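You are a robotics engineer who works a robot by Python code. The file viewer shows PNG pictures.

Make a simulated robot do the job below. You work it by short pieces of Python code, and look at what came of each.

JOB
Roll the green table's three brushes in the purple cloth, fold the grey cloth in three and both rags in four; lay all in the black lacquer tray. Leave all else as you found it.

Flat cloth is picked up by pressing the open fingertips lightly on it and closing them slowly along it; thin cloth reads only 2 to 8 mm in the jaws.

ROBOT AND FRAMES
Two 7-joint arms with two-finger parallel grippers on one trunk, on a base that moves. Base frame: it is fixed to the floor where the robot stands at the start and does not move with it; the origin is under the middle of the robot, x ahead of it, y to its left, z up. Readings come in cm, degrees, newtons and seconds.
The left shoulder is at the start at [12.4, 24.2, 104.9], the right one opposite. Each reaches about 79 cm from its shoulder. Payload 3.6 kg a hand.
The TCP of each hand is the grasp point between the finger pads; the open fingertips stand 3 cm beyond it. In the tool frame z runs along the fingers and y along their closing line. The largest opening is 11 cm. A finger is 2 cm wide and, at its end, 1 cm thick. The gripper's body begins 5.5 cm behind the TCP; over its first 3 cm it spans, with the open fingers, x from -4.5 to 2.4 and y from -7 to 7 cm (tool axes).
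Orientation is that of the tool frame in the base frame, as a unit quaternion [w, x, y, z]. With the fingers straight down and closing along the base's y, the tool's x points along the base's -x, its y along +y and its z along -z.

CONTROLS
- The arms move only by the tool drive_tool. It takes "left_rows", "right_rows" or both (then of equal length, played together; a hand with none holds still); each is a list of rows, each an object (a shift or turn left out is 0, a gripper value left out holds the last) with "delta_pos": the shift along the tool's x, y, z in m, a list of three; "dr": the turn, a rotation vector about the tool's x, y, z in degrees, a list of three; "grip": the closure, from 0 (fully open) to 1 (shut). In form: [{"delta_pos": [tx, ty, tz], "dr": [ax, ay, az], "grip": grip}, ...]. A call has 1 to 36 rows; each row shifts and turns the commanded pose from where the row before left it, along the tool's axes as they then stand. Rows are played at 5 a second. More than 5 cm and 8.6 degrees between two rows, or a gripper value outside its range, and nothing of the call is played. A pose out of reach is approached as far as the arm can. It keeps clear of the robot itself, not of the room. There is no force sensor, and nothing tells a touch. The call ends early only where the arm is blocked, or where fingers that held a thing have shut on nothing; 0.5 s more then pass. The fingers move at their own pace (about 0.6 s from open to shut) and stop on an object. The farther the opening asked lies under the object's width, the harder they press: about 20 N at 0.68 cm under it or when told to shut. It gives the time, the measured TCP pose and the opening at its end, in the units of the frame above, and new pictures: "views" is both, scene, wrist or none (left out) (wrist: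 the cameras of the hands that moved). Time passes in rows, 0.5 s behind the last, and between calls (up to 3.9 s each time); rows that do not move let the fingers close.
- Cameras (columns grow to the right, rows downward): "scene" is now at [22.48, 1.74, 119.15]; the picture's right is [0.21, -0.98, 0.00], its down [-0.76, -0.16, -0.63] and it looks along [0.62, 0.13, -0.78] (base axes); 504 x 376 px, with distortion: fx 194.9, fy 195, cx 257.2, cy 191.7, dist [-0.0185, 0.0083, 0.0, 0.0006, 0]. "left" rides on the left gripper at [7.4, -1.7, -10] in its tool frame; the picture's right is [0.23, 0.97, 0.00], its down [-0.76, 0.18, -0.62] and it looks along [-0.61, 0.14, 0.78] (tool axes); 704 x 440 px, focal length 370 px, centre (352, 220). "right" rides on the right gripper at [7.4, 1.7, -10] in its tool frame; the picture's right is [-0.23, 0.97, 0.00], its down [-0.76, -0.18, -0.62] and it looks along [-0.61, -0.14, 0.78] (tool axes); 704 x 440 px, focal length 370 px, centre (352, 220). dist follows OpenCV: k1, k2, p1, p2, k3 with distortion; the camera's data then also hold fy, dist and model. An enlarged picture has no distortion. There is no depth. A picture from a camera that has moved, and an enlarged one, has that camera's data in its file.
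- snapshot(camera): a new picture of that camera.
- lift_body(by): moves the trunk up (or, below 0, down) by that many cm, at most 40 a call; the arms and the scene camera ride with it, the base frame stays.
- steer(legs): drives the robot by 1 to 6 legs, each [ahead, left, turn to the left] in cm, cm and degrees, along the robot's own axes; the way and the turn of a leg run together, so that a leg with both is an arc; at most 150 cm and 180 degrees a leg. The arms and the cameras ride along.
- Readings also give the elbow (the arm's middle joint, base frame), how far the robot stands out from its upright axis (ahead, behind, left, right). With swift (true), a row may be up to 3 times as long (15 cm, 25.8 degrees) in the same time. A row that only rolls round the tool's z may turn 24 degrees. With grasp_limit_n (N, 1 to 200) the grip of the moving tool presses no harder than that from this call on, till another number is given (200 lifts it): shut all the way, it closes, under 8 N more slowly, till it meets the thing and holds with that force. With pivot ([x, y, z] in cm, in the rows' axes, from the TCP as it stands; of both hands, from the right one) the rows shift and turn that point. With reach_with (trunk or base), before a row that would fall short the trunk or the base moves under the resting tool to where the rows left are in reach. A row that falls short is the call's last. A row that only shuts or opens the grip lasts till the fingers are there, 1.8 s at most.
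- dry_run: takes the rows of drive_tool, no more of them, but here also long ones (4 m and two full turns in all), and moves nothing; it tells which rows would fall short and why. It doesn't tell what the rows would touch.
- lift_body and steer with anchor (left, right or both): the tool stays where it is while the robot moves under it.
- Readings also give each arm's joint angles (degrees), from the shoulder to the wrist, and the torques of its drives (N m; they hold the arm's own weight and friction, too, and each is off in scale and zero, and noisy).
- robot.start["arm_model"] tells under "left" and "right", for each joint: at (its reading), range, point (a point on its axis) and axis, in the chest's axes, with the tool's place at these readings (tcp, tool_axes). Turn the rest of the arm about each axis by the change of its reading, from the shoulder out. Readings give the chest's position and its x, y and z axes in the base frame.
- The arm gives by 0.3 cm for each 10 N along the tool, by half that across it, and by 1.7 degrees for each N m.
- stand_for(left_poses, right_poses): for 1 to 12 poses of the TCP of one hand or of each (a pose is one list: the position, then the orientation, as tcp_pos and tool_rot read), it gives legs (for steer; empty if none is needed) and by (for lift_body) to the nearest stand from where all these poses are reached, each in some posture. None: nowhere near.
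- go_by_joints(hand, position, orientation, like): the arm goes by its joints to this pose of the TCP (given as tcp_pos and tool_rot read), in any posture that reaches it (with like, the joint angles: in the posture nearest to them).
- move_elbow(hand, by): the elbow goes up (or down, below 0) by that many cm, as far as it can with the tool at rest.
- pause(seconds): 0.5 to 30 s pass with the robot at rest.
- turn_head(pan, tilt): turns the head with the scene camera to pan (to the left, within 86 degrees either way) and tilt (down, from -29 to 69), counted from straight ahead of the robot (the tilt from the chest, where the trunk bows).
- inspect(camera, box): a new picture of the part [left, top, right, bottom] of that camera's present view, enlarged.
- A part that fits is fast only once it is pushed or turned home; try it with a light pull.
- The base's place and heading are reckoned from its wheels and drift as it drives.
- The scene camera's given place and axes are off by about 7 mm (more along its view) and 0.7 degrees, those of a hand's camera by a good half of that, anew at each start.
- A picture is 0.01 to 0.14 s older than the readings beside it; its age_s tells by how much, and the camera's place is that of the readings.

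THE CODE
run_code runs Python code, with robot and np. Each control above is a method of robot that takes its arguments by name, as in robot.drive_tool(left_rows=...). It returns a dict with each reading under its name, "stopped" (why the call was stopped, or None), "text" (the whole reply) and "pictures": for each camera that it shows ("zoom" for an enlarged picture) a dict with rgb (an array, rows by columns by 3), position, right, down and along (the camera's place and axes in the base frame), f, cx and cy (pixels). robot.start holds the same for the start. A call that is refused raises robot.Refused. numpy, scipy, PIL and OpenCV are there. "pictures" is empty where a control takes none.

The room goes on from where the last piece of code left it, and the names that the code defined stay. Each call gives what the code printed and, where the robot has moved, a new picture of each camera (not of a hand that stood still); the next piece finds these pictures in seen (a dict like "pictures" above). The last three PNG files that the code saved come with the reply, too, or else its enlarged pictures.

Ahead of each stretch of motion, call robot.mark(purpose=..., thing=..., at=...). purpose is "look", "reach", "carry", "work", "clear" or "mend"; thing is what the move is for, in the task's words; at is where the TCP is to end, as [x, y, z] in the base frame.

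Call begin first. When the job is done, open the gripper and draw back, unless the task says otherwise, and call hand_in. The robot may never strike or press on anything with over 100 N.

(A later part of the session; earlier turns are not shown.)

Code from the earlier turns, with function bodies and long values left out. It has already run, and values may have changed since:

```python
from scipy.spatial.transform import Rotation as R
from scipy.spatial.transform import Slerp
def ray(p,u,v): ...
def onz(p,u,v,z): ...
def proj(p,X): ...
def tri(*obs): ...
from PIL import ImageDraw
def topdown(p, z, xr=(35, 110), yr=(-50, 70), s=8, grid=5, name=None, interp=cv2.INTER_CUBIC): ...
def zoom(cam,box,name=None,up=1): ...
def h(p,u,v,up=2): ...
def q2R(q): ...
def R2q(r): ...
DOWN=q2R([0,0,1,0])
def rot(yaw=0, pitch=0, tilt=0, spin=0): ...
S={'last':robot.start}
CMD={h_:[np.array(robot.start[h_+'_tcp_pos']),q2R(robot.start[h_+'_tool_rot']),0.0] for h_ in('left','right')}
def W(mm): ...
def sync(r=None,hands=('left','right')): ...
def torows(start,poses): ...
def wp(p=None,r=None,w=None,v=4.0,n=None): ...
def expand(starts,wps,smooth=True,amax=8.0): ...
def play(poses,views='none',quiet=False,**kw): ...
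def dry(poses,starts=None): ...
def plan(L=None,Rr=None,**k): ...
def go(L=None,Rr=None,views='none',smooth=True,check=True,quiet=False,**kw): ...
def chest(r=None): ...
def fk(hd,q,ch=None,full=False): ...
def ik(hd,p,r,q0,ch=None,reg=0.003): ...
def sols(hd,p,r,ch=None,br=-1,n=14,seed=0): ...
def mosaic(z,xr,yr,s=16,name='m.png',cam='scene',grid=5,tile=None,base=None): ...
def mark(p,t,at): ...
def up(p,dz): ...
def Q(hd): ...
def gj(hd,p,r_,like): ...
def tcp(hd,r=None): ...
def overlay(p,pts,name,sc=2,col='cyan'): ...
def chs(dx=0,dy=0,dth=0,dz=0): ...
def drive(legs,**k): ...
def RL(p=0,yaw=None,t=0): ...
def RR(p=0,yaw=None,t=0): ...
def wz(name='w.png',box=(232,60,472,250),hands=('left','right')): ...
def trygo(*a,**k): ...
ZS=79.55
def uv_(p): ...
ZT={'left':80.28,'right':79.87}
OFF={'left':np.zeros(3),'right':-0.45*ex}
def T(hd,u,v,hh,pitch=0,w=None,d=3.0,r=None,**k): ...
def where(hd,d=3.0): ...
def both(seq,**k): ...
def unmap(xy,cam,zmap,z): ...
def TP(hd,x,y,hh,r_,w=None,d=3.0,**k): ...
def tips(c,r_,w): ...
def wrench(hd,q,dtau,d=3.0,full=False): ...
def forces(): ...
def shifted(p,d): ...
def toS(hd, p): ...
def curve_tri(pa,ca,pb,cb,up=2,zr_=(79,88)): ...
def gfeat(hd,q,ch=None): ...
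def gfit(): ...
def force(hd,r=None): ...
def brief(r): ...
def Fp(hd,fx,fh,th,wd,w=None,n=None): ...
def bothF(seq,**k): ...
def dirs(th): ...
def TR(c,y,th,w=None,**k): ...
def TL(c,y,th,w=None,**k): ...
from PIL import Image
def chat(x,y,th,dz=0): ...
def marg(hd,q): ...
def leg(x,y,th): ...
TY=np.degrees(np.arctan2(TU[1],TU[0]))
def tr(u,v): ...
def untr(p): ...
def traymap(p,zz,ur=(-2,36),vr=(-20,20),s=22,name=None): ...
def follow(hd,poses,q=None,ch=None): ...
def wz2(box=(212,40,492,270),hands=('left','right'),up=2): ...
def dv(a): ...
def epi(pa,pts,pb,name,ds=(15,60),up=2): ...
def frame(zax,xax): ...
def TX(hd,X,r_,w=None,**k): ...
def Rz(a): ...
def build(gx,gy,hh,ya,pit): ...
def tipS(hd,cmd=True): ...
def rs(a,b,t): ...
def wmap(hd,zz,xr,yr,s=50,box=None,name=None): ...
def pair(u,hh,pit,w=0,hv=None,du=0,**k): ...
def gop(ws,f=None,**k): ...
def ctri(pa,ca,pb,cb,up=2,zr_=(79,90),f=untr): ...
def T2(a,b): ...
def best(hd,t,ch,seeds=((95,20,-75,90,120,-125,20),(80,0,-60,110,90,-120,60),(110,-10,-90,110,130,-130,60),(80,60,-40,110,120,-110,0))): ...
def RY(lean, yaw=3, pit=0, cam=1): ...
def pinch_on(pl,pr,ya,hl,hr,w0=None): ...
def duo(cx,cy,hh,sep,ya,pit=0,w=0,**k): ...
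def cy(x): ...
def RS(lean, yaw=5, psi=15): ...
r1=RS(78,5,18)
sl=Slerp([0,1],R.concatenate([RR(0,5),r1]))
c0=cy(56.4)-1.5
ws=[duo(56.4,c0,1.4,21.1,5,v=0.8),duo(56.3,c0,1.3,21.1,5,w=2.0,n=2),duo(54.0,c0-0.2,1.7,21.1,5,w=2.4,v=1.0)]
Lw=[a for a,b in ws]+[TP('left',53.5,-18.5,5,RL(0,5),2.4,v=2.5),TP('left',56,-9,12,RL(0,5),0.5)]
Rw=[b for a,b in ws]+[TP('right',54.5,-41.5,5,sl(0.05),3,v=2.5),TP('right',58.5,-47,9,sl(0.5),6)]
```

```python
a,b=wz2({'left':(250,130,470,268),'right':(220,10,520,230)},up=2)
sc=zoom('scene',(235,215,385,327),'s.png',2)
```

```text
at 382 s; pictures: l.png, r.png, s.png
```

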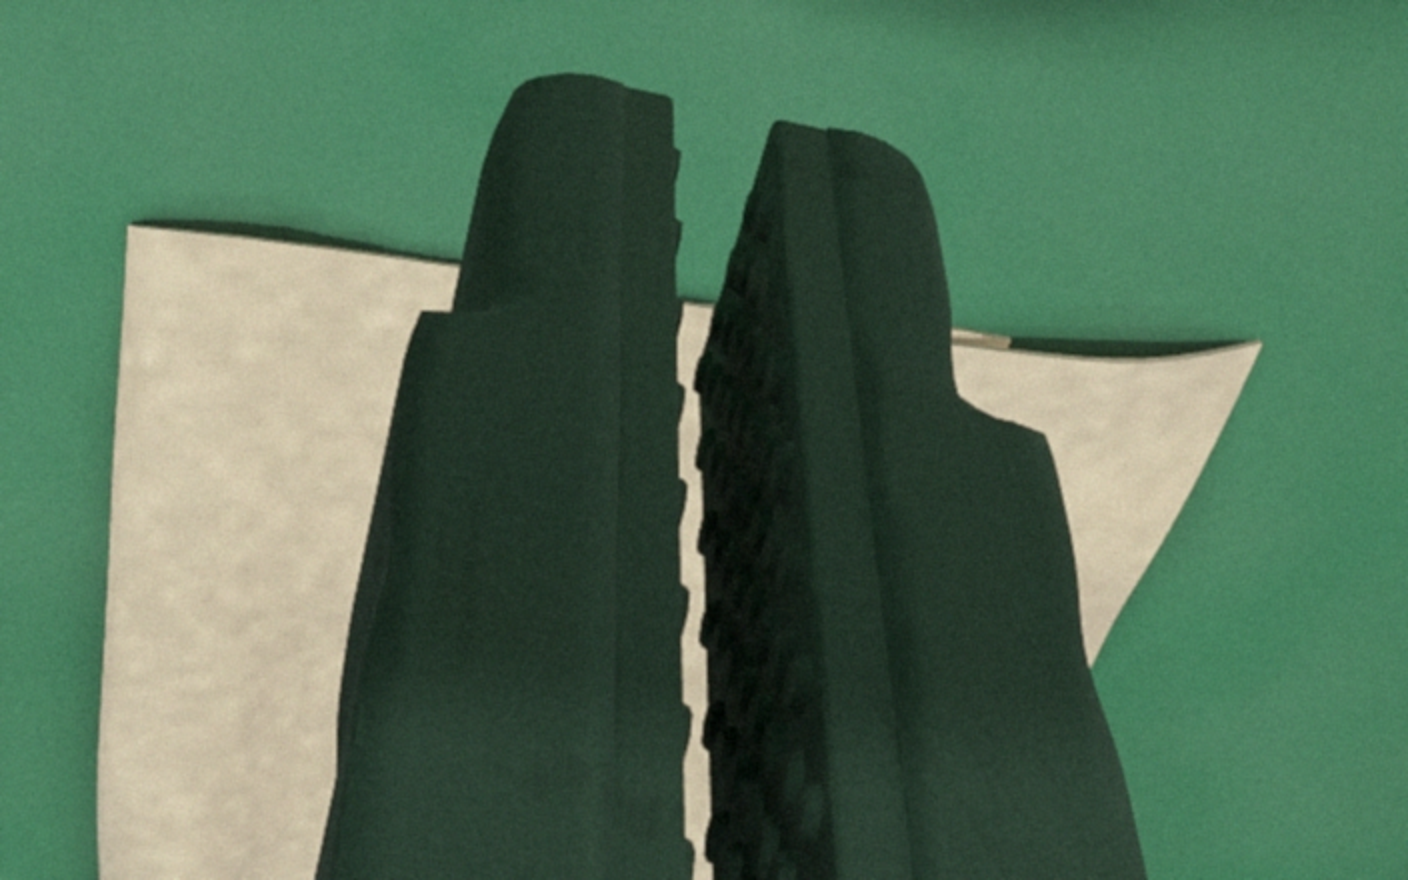

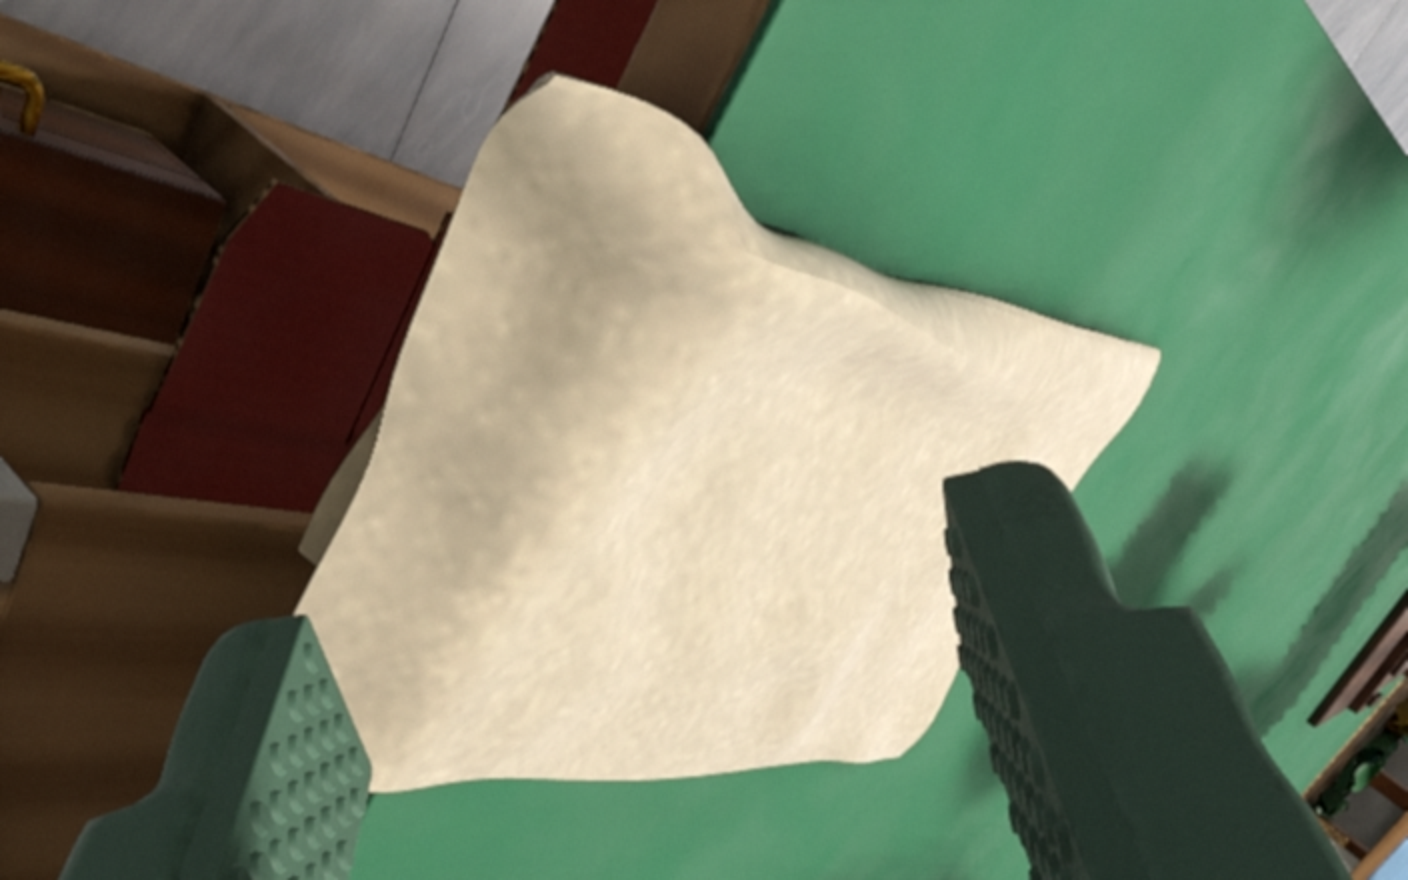

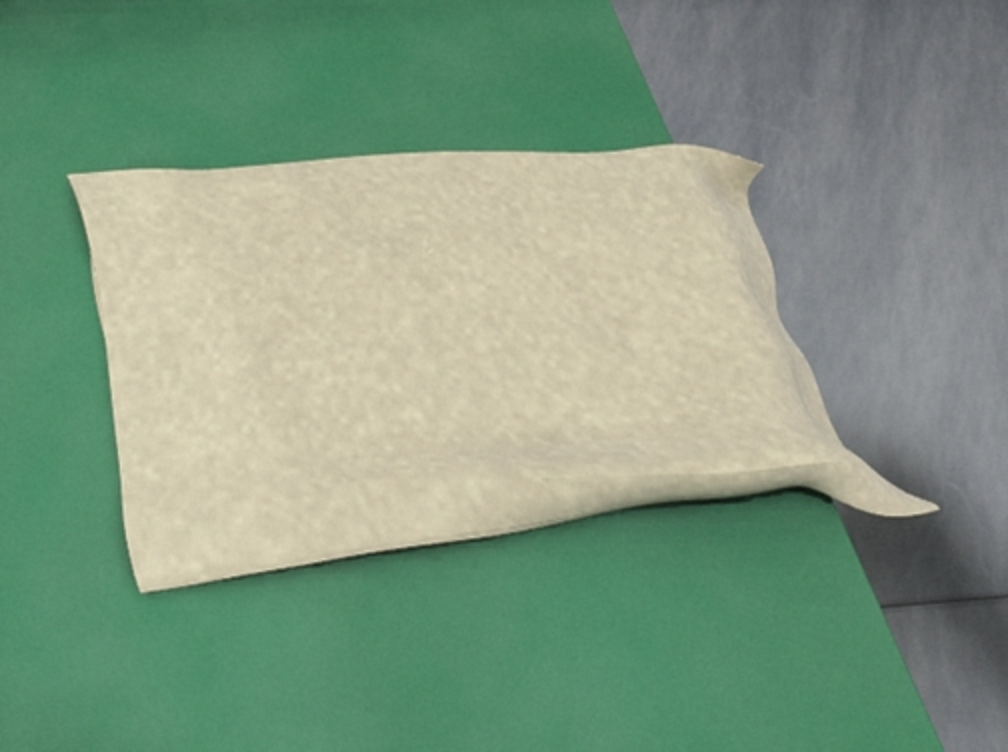

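```python
for u,v in [(130,225),(1010,340),(1262,343)]: print(onz(*h(a,u,v),ZS+0.4).round(1))
for u,v in [(300,550),(552,75)]: print(ray(*h(b,u,v)))
print(tri(h(b,552,75),h(sc,938,508)))
for sp in (0,-180):
    r1=rot(5,0,0,sp);rm=rot(5,0,0,(sp-90)/2)
    Lw=[TP('left',57.5,-20,8,rm,7),TP('left',57.8,-26,2.5,r1,10),TP('left',57.8,-26,0.2,r1,10),TP('left',55.3,-26.2,0.2,r1,10)]
    ps=plan(Lw,None);o=follow('left',ps['left'])
    print(sp,len(o),o[-1][0].round(),min(marg('left',q).min() for q,e in o).round(0),dry(ps)[:100])
```

```text
[ 52.3 -17.6  80. ]
[ 63.1 -15.8  80. ]
[ 66.1 -14.9  80. ]
(array([ 54.92, -59.26,  96.25]), array([ 0.32,  0.68, -0.66]))
(array([ 54.92, -59.26,  96.25]), array([-0.  ,  0.72, -0.7 ]))
(array([ 54.94, -41.67,  79.17]), [0.05, 0.05])
0 14 [ 114.   -3. -101.  102.  123.  -93.  136.] 19.0 every row is in reach
-180 14 [  78.   -6.  -70.  102.  132. -157.  -11.] 4.0 every row is in reach
at 382 s; pictures: scene
```

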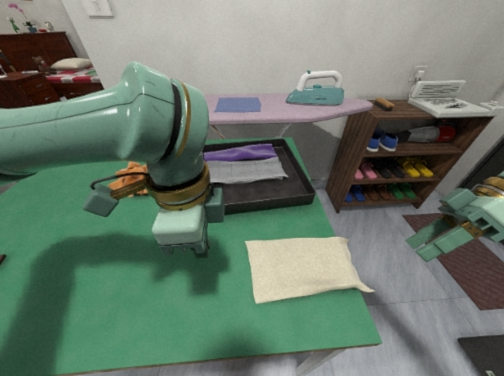

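```python
r1=rot(5,0,0,0);rm=rot(5,0,0,-45)
mark('work','cream rag',[57.8,-25.5,83.5])
r=go([TP('left',57.3,-19,8.5,rm,6),TP('left',57.8,-25.5,2.5,r1,10),TP('left',57.8,-25.5,0.2,r1,10,v=0.8)],None,views='wrist')
```

```text
t=385.2 stopped=None
 left: [57.92, -25.44, 83.42] err=[ 0.12  0.06 -0.06] tip_h=0.14 w=9.98 F=[0.2 0.8 1.9] q=[ 113   -1 -100   99  123  -94  132]
 right: [58.72, -48.92, 90.94] err=[ 0.09  0.08 -0.11] tip_h=8.89 w=6.02 F=[-0.  -0.8  1.2] q=[  92   82  -74  110  162 -101    8]
at 385 s; pictures: scene, left
```

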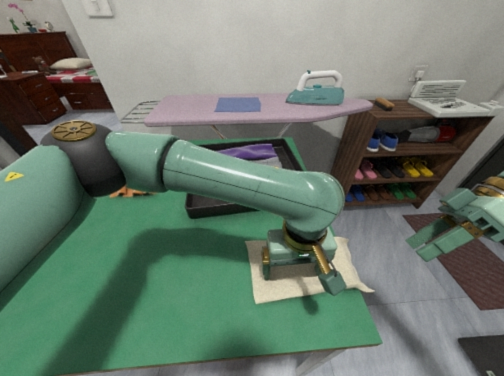

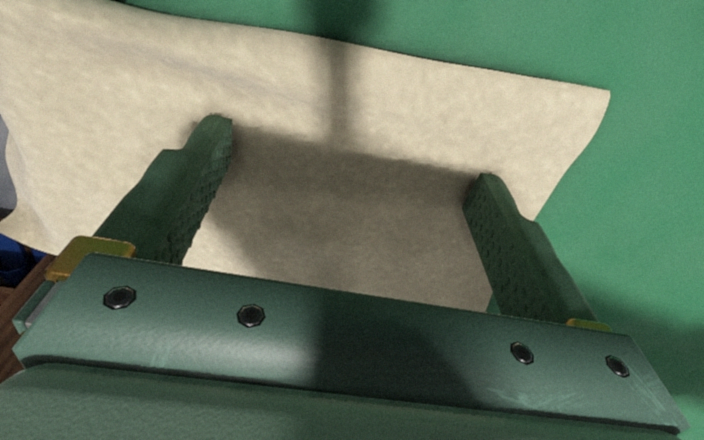

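```python
mark('work','cream rag',[55.1,-25.8,83.4])
r=go([TP('left',57.6,-25.52,0.13,r1,10,n=1),TP('left',55.1,-25.8,0.13,r1,10,v=0.6)],None,views='wrist')
m=mosaic(ZS+0.4,(46,72),(-46,-10),s=28,name='m.png',tile=90)
```

```text
t=386.8 stopped=None
 left: [55.35, -25.75, 83.41] err=[0.25 0.05 0.  ] tip_h=0.13 w=9.98 F=[1.6 1.3 3.8] q=[ 115   -2 -101  103  123  -93  136]
 right: [58.72, -48.92, 90.93] err=[ 0.09  0.08 -0.12] tip_h=8.88 w=6.02 F=[-0.  -0.1  0.4] q=[  92   82  -74  110  162 -101    8]
at 387 s; pictures: scene, left, m.png
```

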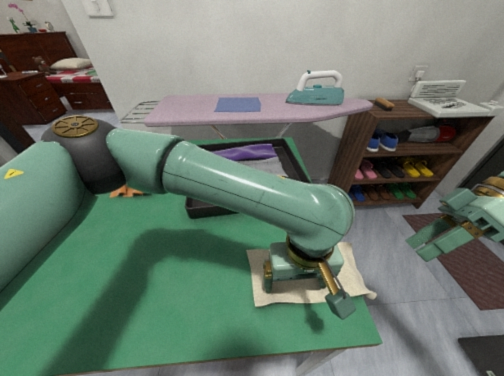

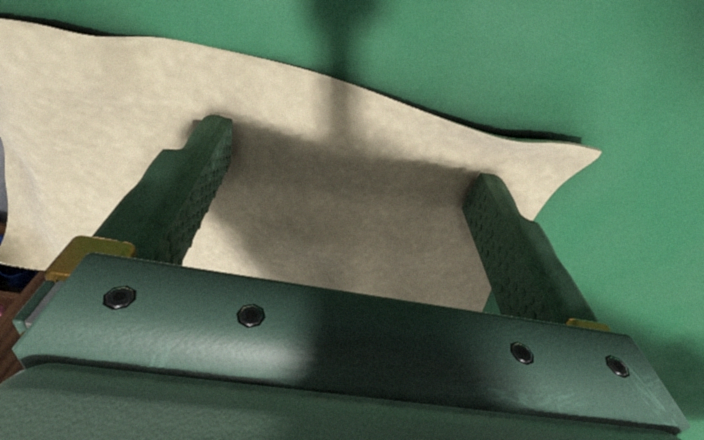

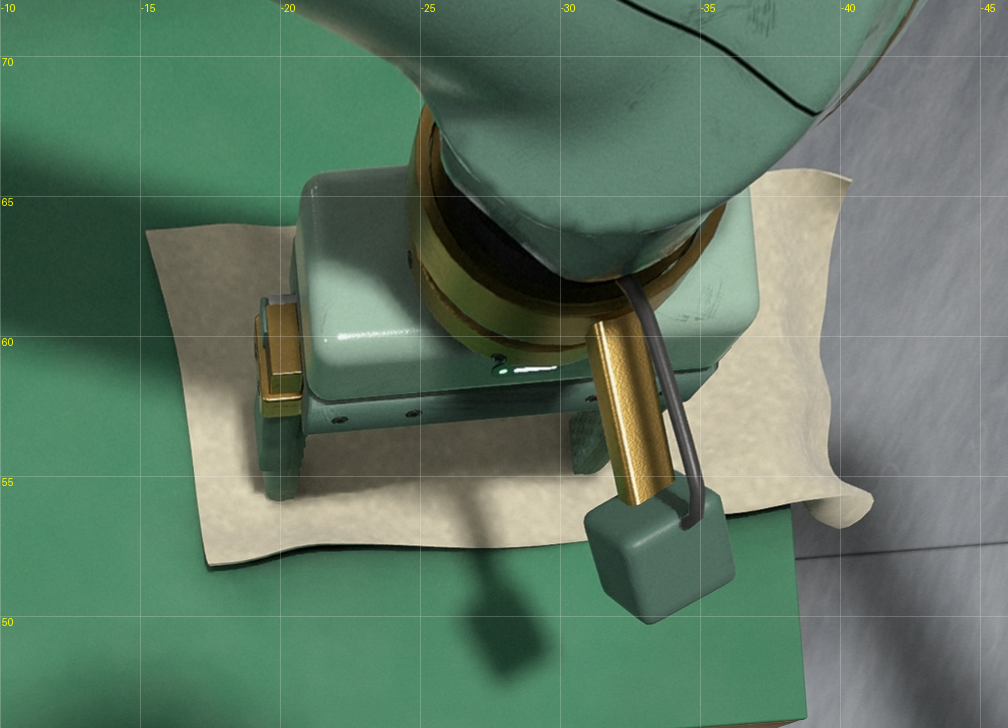

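```python
RG=RS(78,5,18)
rc=CMD['right'][1];sl=Slerp([0,1],R.concatenate([rc,RG]))
Lw=[TP('left',55.1,-25.5,4,r1,10,v=2),TP('left',56,-8,12,rot(5,3,0,-25),8),TP('left',58,12,13,rot(10,10,0,-45),6)]
Rw=[TP('right',58.5,-47,8,sl(0.1),6.2),TP('right',58.4,-46,3,sl(0.6),7.5),TP('right',58.6,-43.8,-0.2,RG,8)]
ps=plan(Lw,Rw);print(len(ps['left']),dry(ps))
mark('reach','cream rag',[58,-46.6,80.3])
r=go(Lw,Rw,views='both')
m=mosaic(ZS+0.4,(46,72),(-46,-10),s=28,name='m.png',tile=90)
```

```text
13 every row is in reach
t=390.3 stopped=None
 left: [57.54, 12.05, 96.19] err=[ 0.05  0.14 -0.04] tip_h=12.96 w=5.99 F=[ 0.2  0.3 -0.8] q=[ 119   73  -80  135  141 -123   70]
 right: [57.49, -46.51, 80.06] err=[ 0.02  0.17 -0.2 ] tip_h=-0.39 w=7.83 F=[ 1.1  2.  -0.4] q=[ -4  55   8 109 155 -76  19]
at 390 s; pictures: scene, right, left, m.png
```

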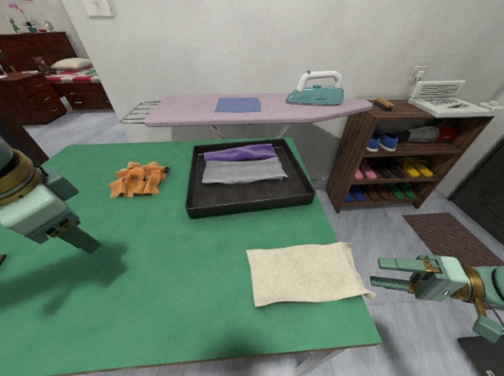

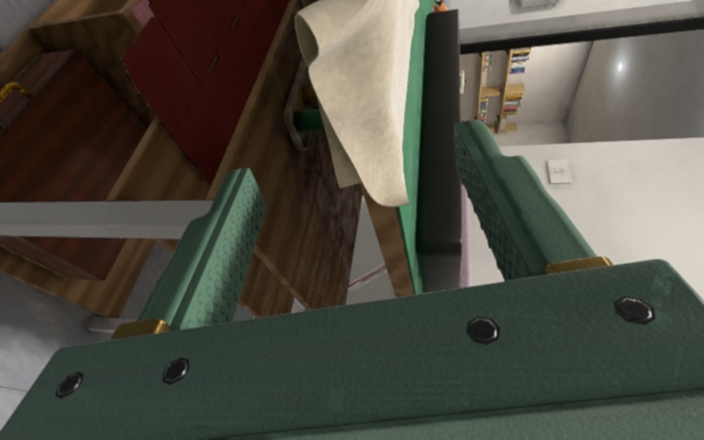

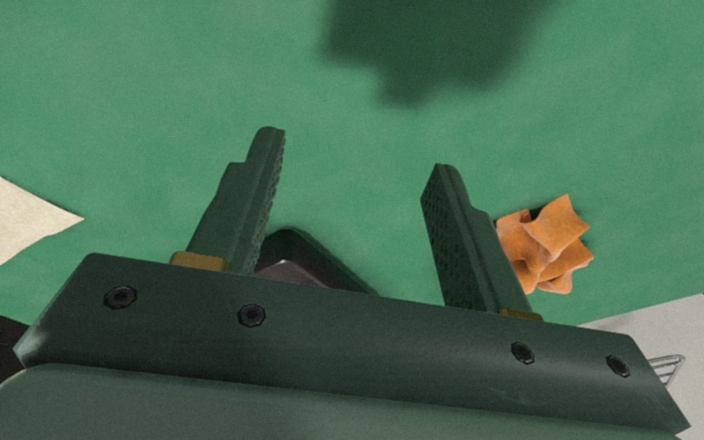

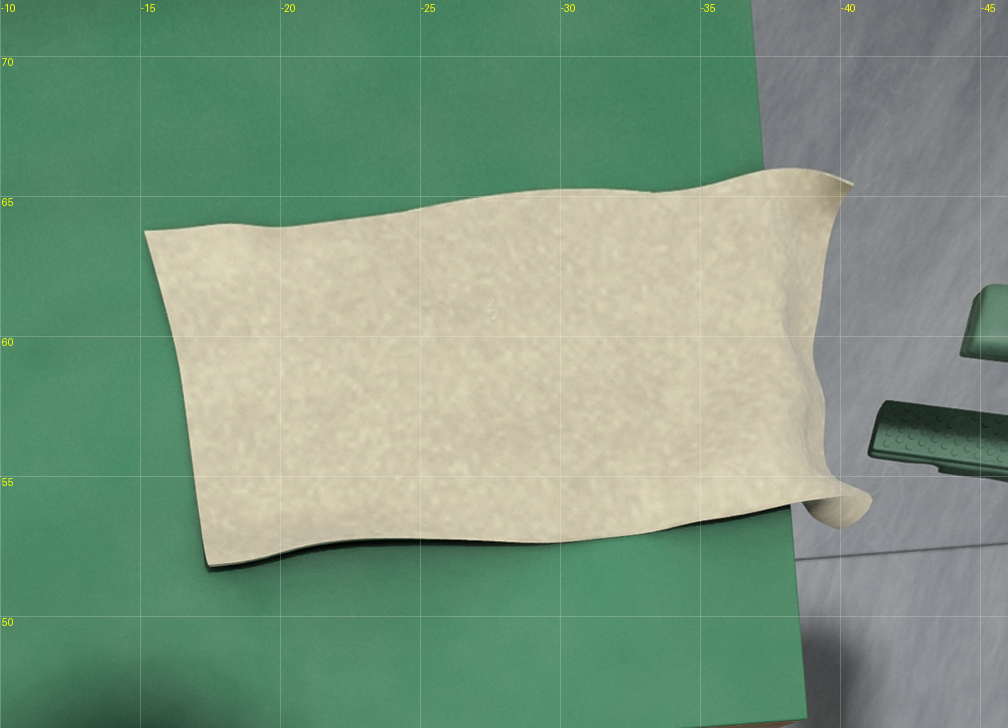

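```python
b=zoom('right',(200,0,560,300),'r.png',2)
bS=shifted(b,-OFF['right']+np.array([0,0,ZS-ZT['right']]))
sc=zoom('scene',(320,225,440,315),'s.png',2)
# draw the predicted table edge and candidate points
I=Image.open('r.png').convert('RGB');d=ImageDraw.Draw(I)
for dy,col in((0,'red'),(-1,'yellow'),(-2,'cyan')):
  for dz in (0,-2):
    P=np.array([[x,-37.9+(x-59.6)*0.08+dy,ZS+dz] for x in np.arange(54,80,2.)]);uv=proj(bS,P)*2
    for (u,v),p_ in zip(uv,P):
        d.ellipse([u-3,v-3,u+3,v+3],fill=col)
        if dy==0 and dz==0: d.text((u+5,v),str(int(p_[0])),fill='white')
I.save('r.png')
print(tipS('right',False),bS['position'])
```

```text
[ 58.63 -43.62  79.16] [ 48.56 -54.06  82.99]
at 390 s; pictures: s.png, r.png
```

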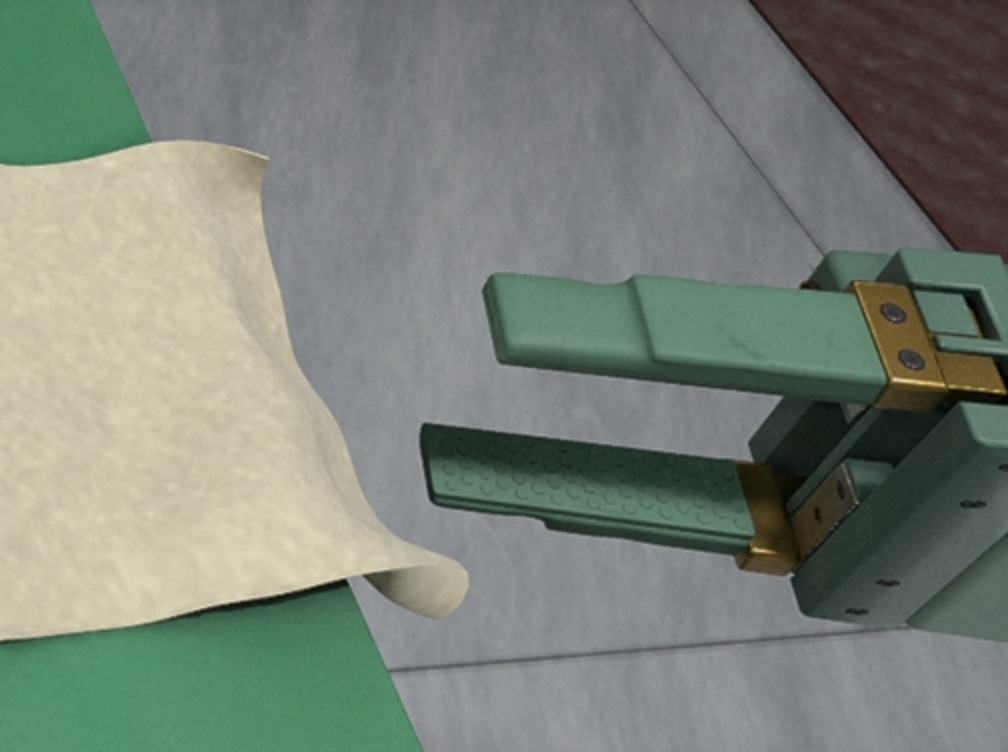

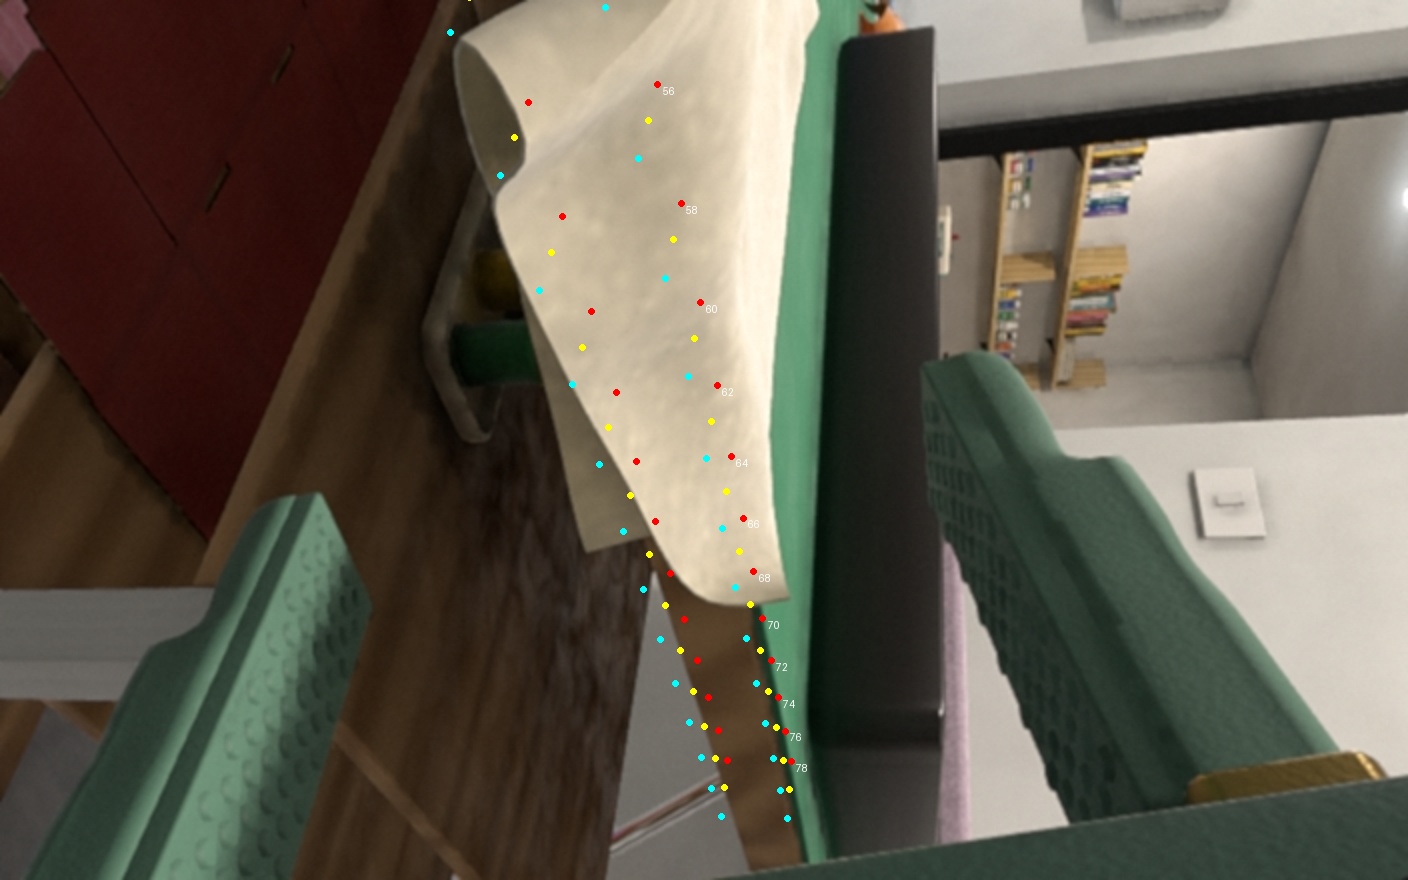

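```python
t=tipS('right',False);m_=tcp('right')[1];w=S['last']['right_grip_width']
for nm,s_,obs in (('lower',-1,[(425,425),(432,502)]),('upper',1,[(492,275),(503,362)])):
    for sx,o in zip((-1,1),obs):
        X=t+m_.apply([sx*1.0,s_*(w/2+(0.9 if s_>0 else 0)),0]);print(nm,X.round(2),(proj(sc,X[None])*2).round(),o,(onz(*h(sc,*o),X[2])-X).round(2))
print([onz(*h(sc,u,v),ZS).round(2) for u,v in ((150,138),(348,582),(388,668))])
# table edge seen by the hand camera, on the plane of the table top
print([onz(*h(bS,u,v),ZS).round(2) for u,v in ((752,604),(800,860))],[onz(*h(bS,u,v),ZS-0.2).round(2) for u,v in ((752,604),(800,860))])
```

```text
lower [ 59.66 -44.64  75.39] [[436. 427.]] (425, 425) [0.08 0.28 0.  ]
lower [ 57.71 -44.2   75.26] [[449. 500.]] (432, 502) [-0.03  0.49  0.  ]
upper [ 59.53 -42.87  83.93] [[504. 275.]] (492, 275) [0.02 0.3  0.  ]
upper [ 57.58 -42.43  83.81] [[522. 354.]] (503, 362) [-0.18  0.54  0.  ]
[array([ 66.34, -37.47,  79.55]), array([ 54.06, -38.45,  79.55]), array([ 52.2 , -38.64,  79.55])]
[array([ 68.14, -38.08,  79.55]), array([ 82.26, -37.68,  79.55])] [array([ 69.28, -37.15,  79.35]), array([ 84.21, -36.73,  79.35])]
at 390 s; pictures: none, as the robot has not moved
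```

```python
mark('reach','cream rag',[58.7,-41.8,80.9])
Rw=[TP('right',59.9,-38.3,-0.3,RG,8,v=1.6),TP('right',59.9,-38.6,0.1,RG,4.5,n=3),TP('right',59.85,-38.95,0.55,RG,0,n=4),TP('right',59.85,-38.95,0.55,RG,0,n=1)]
r=trygo(None,Rw,views='both')
b=zoom('right',(200,0,560,300),'r.png',2)
sc=zoom('scene',(320,225,440,315),'s.png',2)
```

```text
t=393.5 stopped=None
 left: [57.53, 12.03, 96.17] err=[ 0.04  0.12 -0.06] tip_h=12.94 w=5.99 F=[-0.6  0.5  0.1] q=[ 119   73  -81  135  141 -123   70]
 right: [58.8, -41.65, 80.88] err=[ 0.08  0.18 -0.13] tip_h=0.42 w=0.23 F=[0.7 2.1 0.1] q=[  3  54   0 114 146 -68  23]
at 394 s; pictures: scene, right, r.png, s.png
```

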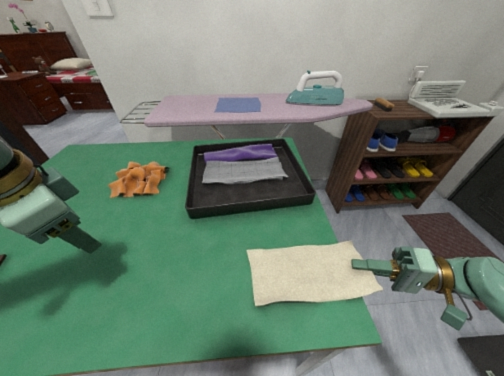

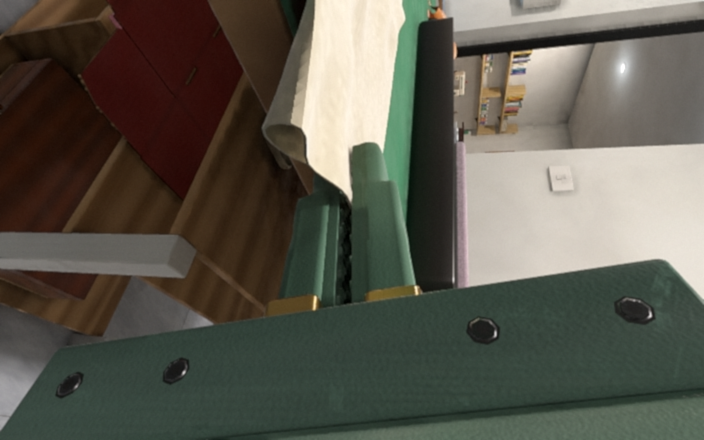

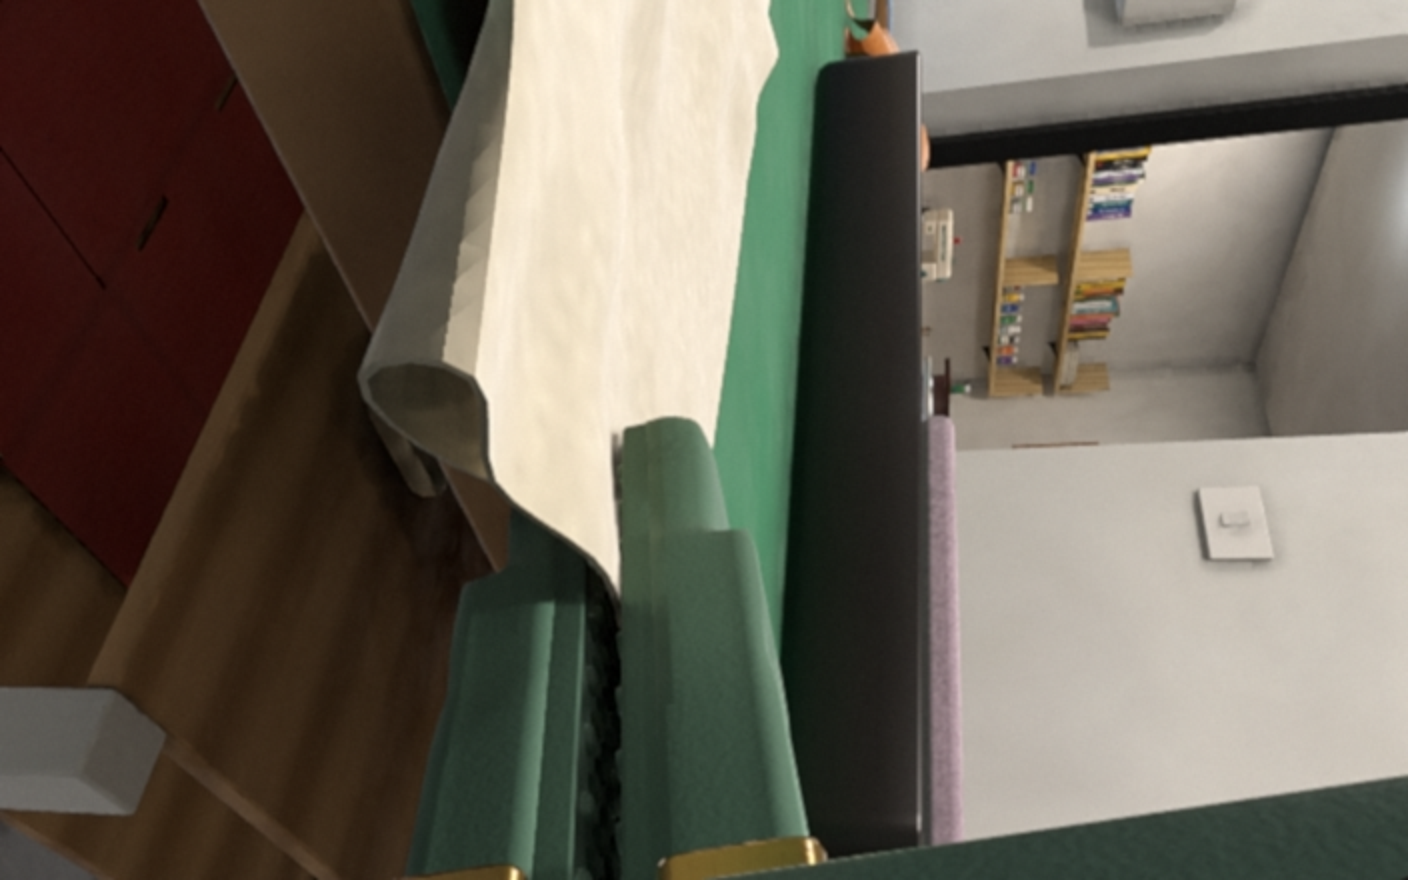

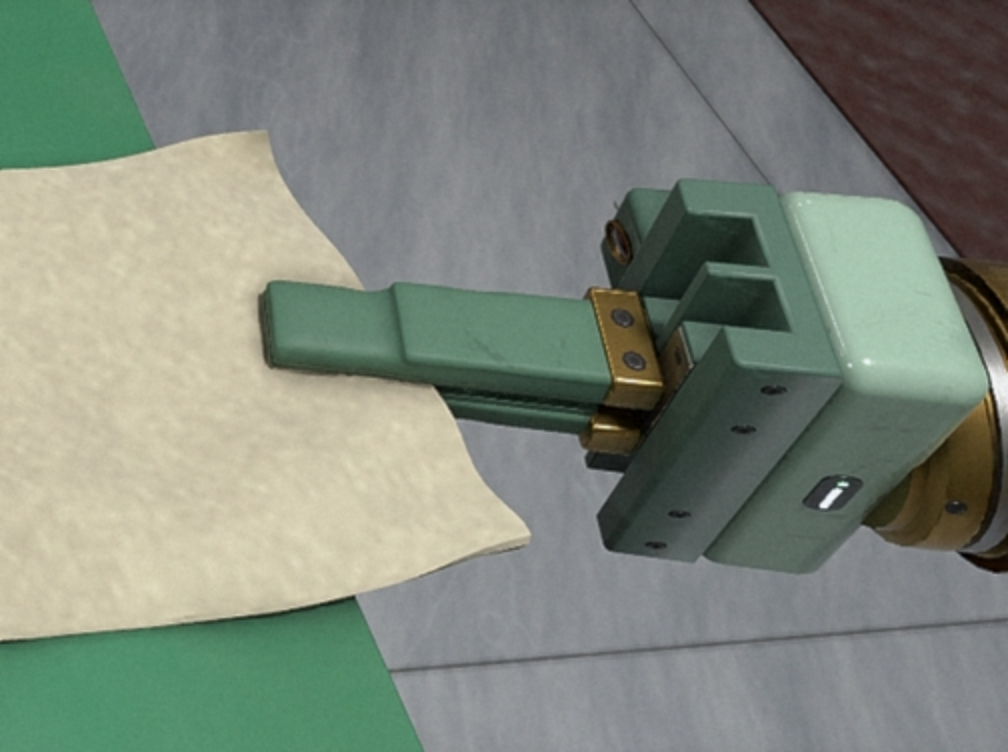

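```python
def RT(lean,psi=18): return RS(lean,TY,psi)
Rw=[TP('right',59.8,-38.6,3,RS(74,5,18),0,v=2.5),TP('right',59.6,-34.5,12,RS(55,5,18),0,v=3.5),TP('right',60.0,-27,22,RS(35,6,18),0,v=3.5),TP('right',66,-21,29,RS(28,8,18),0,v=3.5),TP('right',*tr(3.5,-0.5),28.5,RT(28),0,v=3.0),TP('right',*tr(6.5,0.3),26.0,RT(28),0,v=1.5)]
ps=plan(None,Rw);o=follow('right',ps['right']);print(len(o),min(marg('right',q).min() for q,e in o).round(0),o[-1][0].round(),max(e for q,e in o))
mark('carry','cream rag',Rw[-1]['p'])
r=go(None,Rw,views='both')
sc=zoom('scene',(170,40,390,240),'s.png',2)
```

```text
22 6.0 [ 111.    7.  -53.   60.  119. -113.   84.] 0.002624181419692585
t=398.4 stopped=None
 left: [57.55, 12.04, 96.16] err=[ 0.06  0.13 -0.07] tip_h=12.93 w=5.99 F=[-0.  -0.  -0.5] q=[ 120   73  -81  135  141 -123   70]
 right: [81.47, -17.17, 108.28] err=[ 0.14  0.06 -0.11] tip_h=25.89 w=0.23 F=[-0.7 -0.5  0.3] q=[ 111    7  -54   60  119 -112   83]
at 399 s; pictures: scene, right, s.png
```

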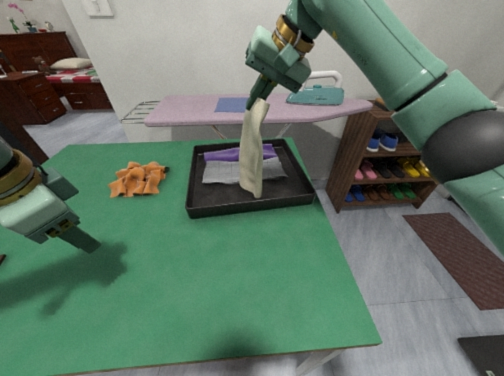

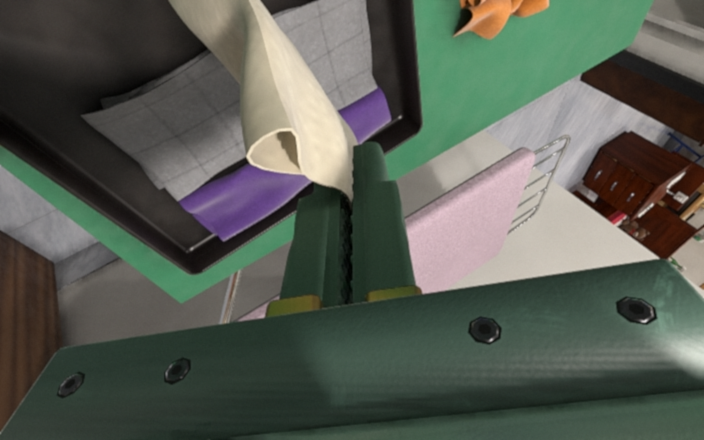

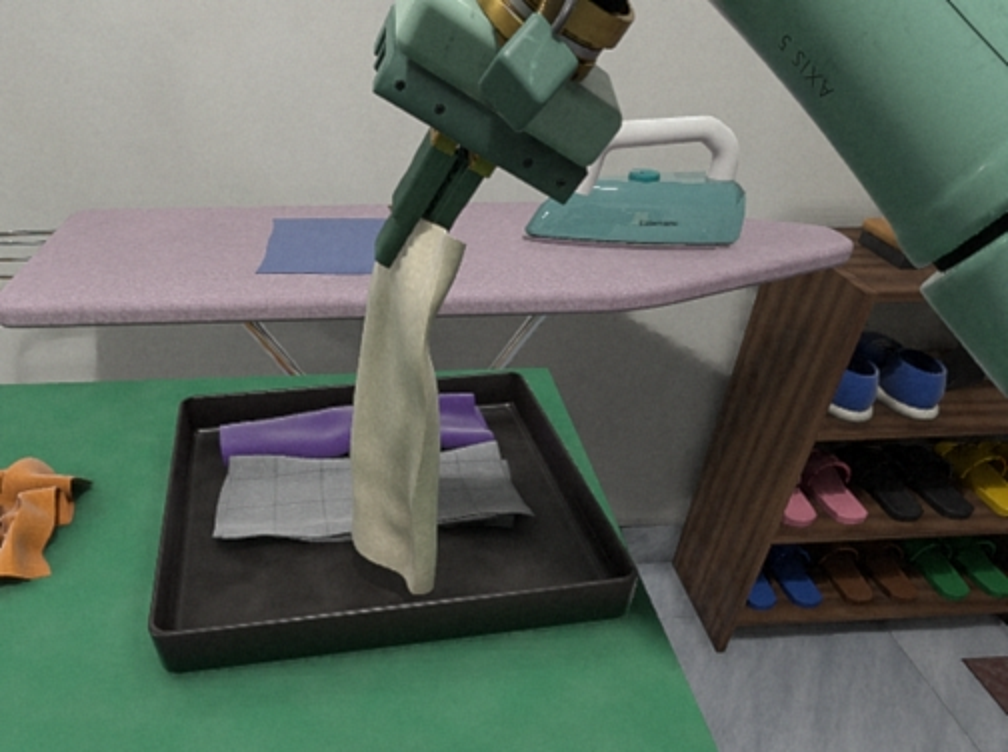

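```python
sc=zoom('scene',(215,140,305,207),'s.png',2)
print(sc['position'])
lf=robot.snapshot(camera='left')['pictures']['left'];Image.fromarray(lf['rgb']).save('l.png')
rt=zoom('right',(100,0,400,200),'r.png',2)
s0=zoom('scene',(170,40,390,240))
for nm,(u,v) in dict(near=(425,592),far=(355,545),neartop=(462,243)).items():
    o,d=ray(*h(s0,u,v));print(nm,[np.r_[untr(o+d*t),(o+d*t)[2]-ZS].round(1).tolist() for t in np.linspace(*( (48,66) if nm!='neartop' else (38,46)),7)])
print('tip',untr(tipS('right',False)))
```

```text
[ 39.21 -17.86 120.37]
near [[-2.3, -0.5, 7.7], [-0.2, -0.9, 5.6], [1.9, -1.3, 3.5], [4.1, -1.7, 1.5], [6.2, -2.1, -0.6], [8.3, -2.5, -2.7], [10.5, -2.9, -4.8]]
far [[0.4, 3.7, 10.1], [2.7, 3.5, 8.2], [5.0, 3.4, 6.3], [7.3, 3.2, 4.3], [9.6, 3.1, 2.4], [11.9, 3.0, 0.5], [14.2, 2.8, -1.4]]
neartop [[-1.2, -2.4, 29.3], [0.0, -2.7, 28.8], [1.3, -3.0, 28.4], [2.5, -3.3, 28.0], [3.7, -3.6, 27.6], [5.0, -3.9, 27.2], [6.2, -4.2, 26.8]]
tip [6.64 0.33]
at 399 s; pictures: s.png, l.png, r.png
```

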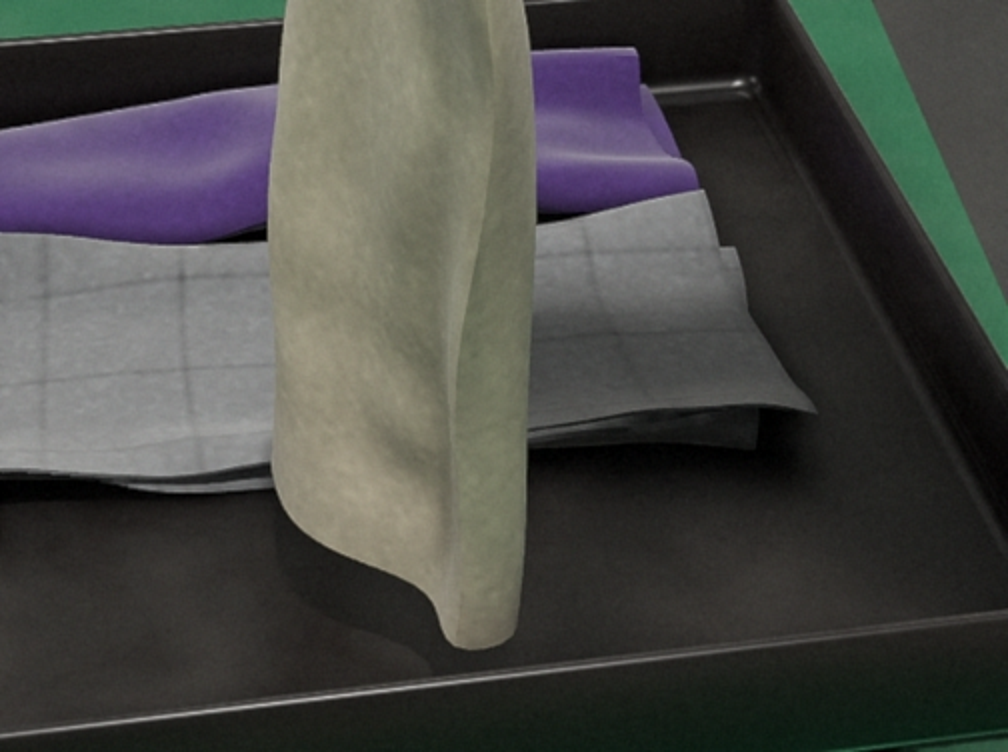

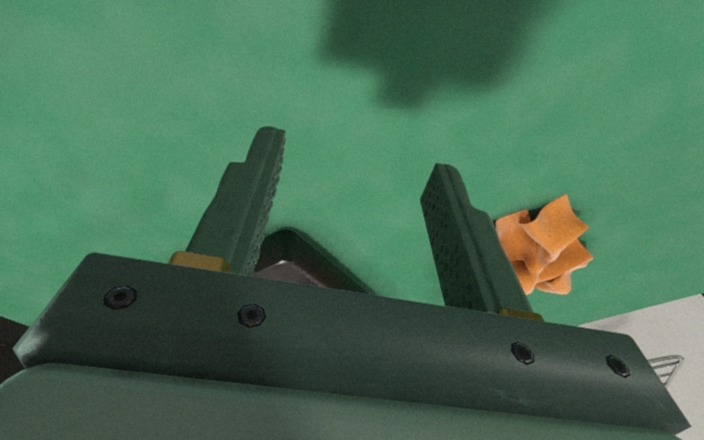

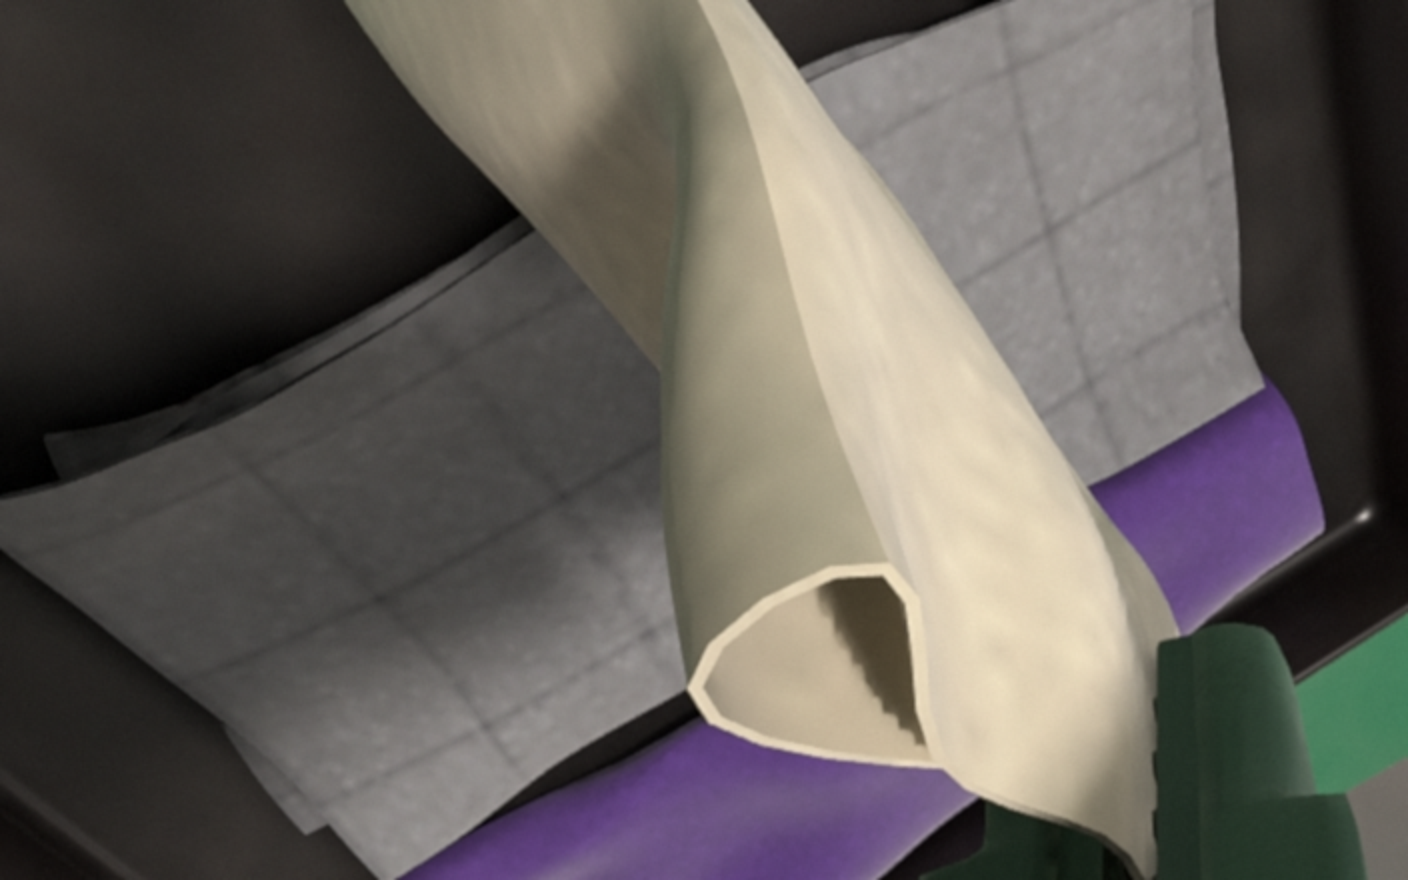

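```python
def TT(u,v,hh,lean=28,w=0,psi=18,**k): return TP('right',*tr(u,v),hh,RT(lean,psi),w,**k)
Rw=[TT(6.6,2.3,23.4,v_=None) if False else TP('right',*tr(6.6,2.3),23.3,RT(26),0,v=1.5),TP('right',*tr(6.6,9),17.2,RT(20),0,v=2.0),TP('right',*tr(6.6,15.6),10.6,RT(15),0,v=2.0)]
mark('work','cream rag',Rw[-1]['p'])
r=go(None,Rw,views='both')
sc=zoom('scene',(180,135,290,217),'s.png',2)
```

```text
t=403.1 stopped=None
 left: [57.55, 12.06, 96.15] err=[ 0.06  0.15 -0.08] tip_h=12.92 w=5.99 F=[-0.1  0.   0.1] q=[ 120   73  -81  135  141 -123   70]
 right: [78.76, -1.51, 93.15] err=[ 0.15  0.05 -0.08] tip_h=10.53 w=0.23 F=[-0.   0.6 -0.5] q=[104 -18 -66  45  96 -98  81]
at 403 s; pictures: scene, right, s.png
```

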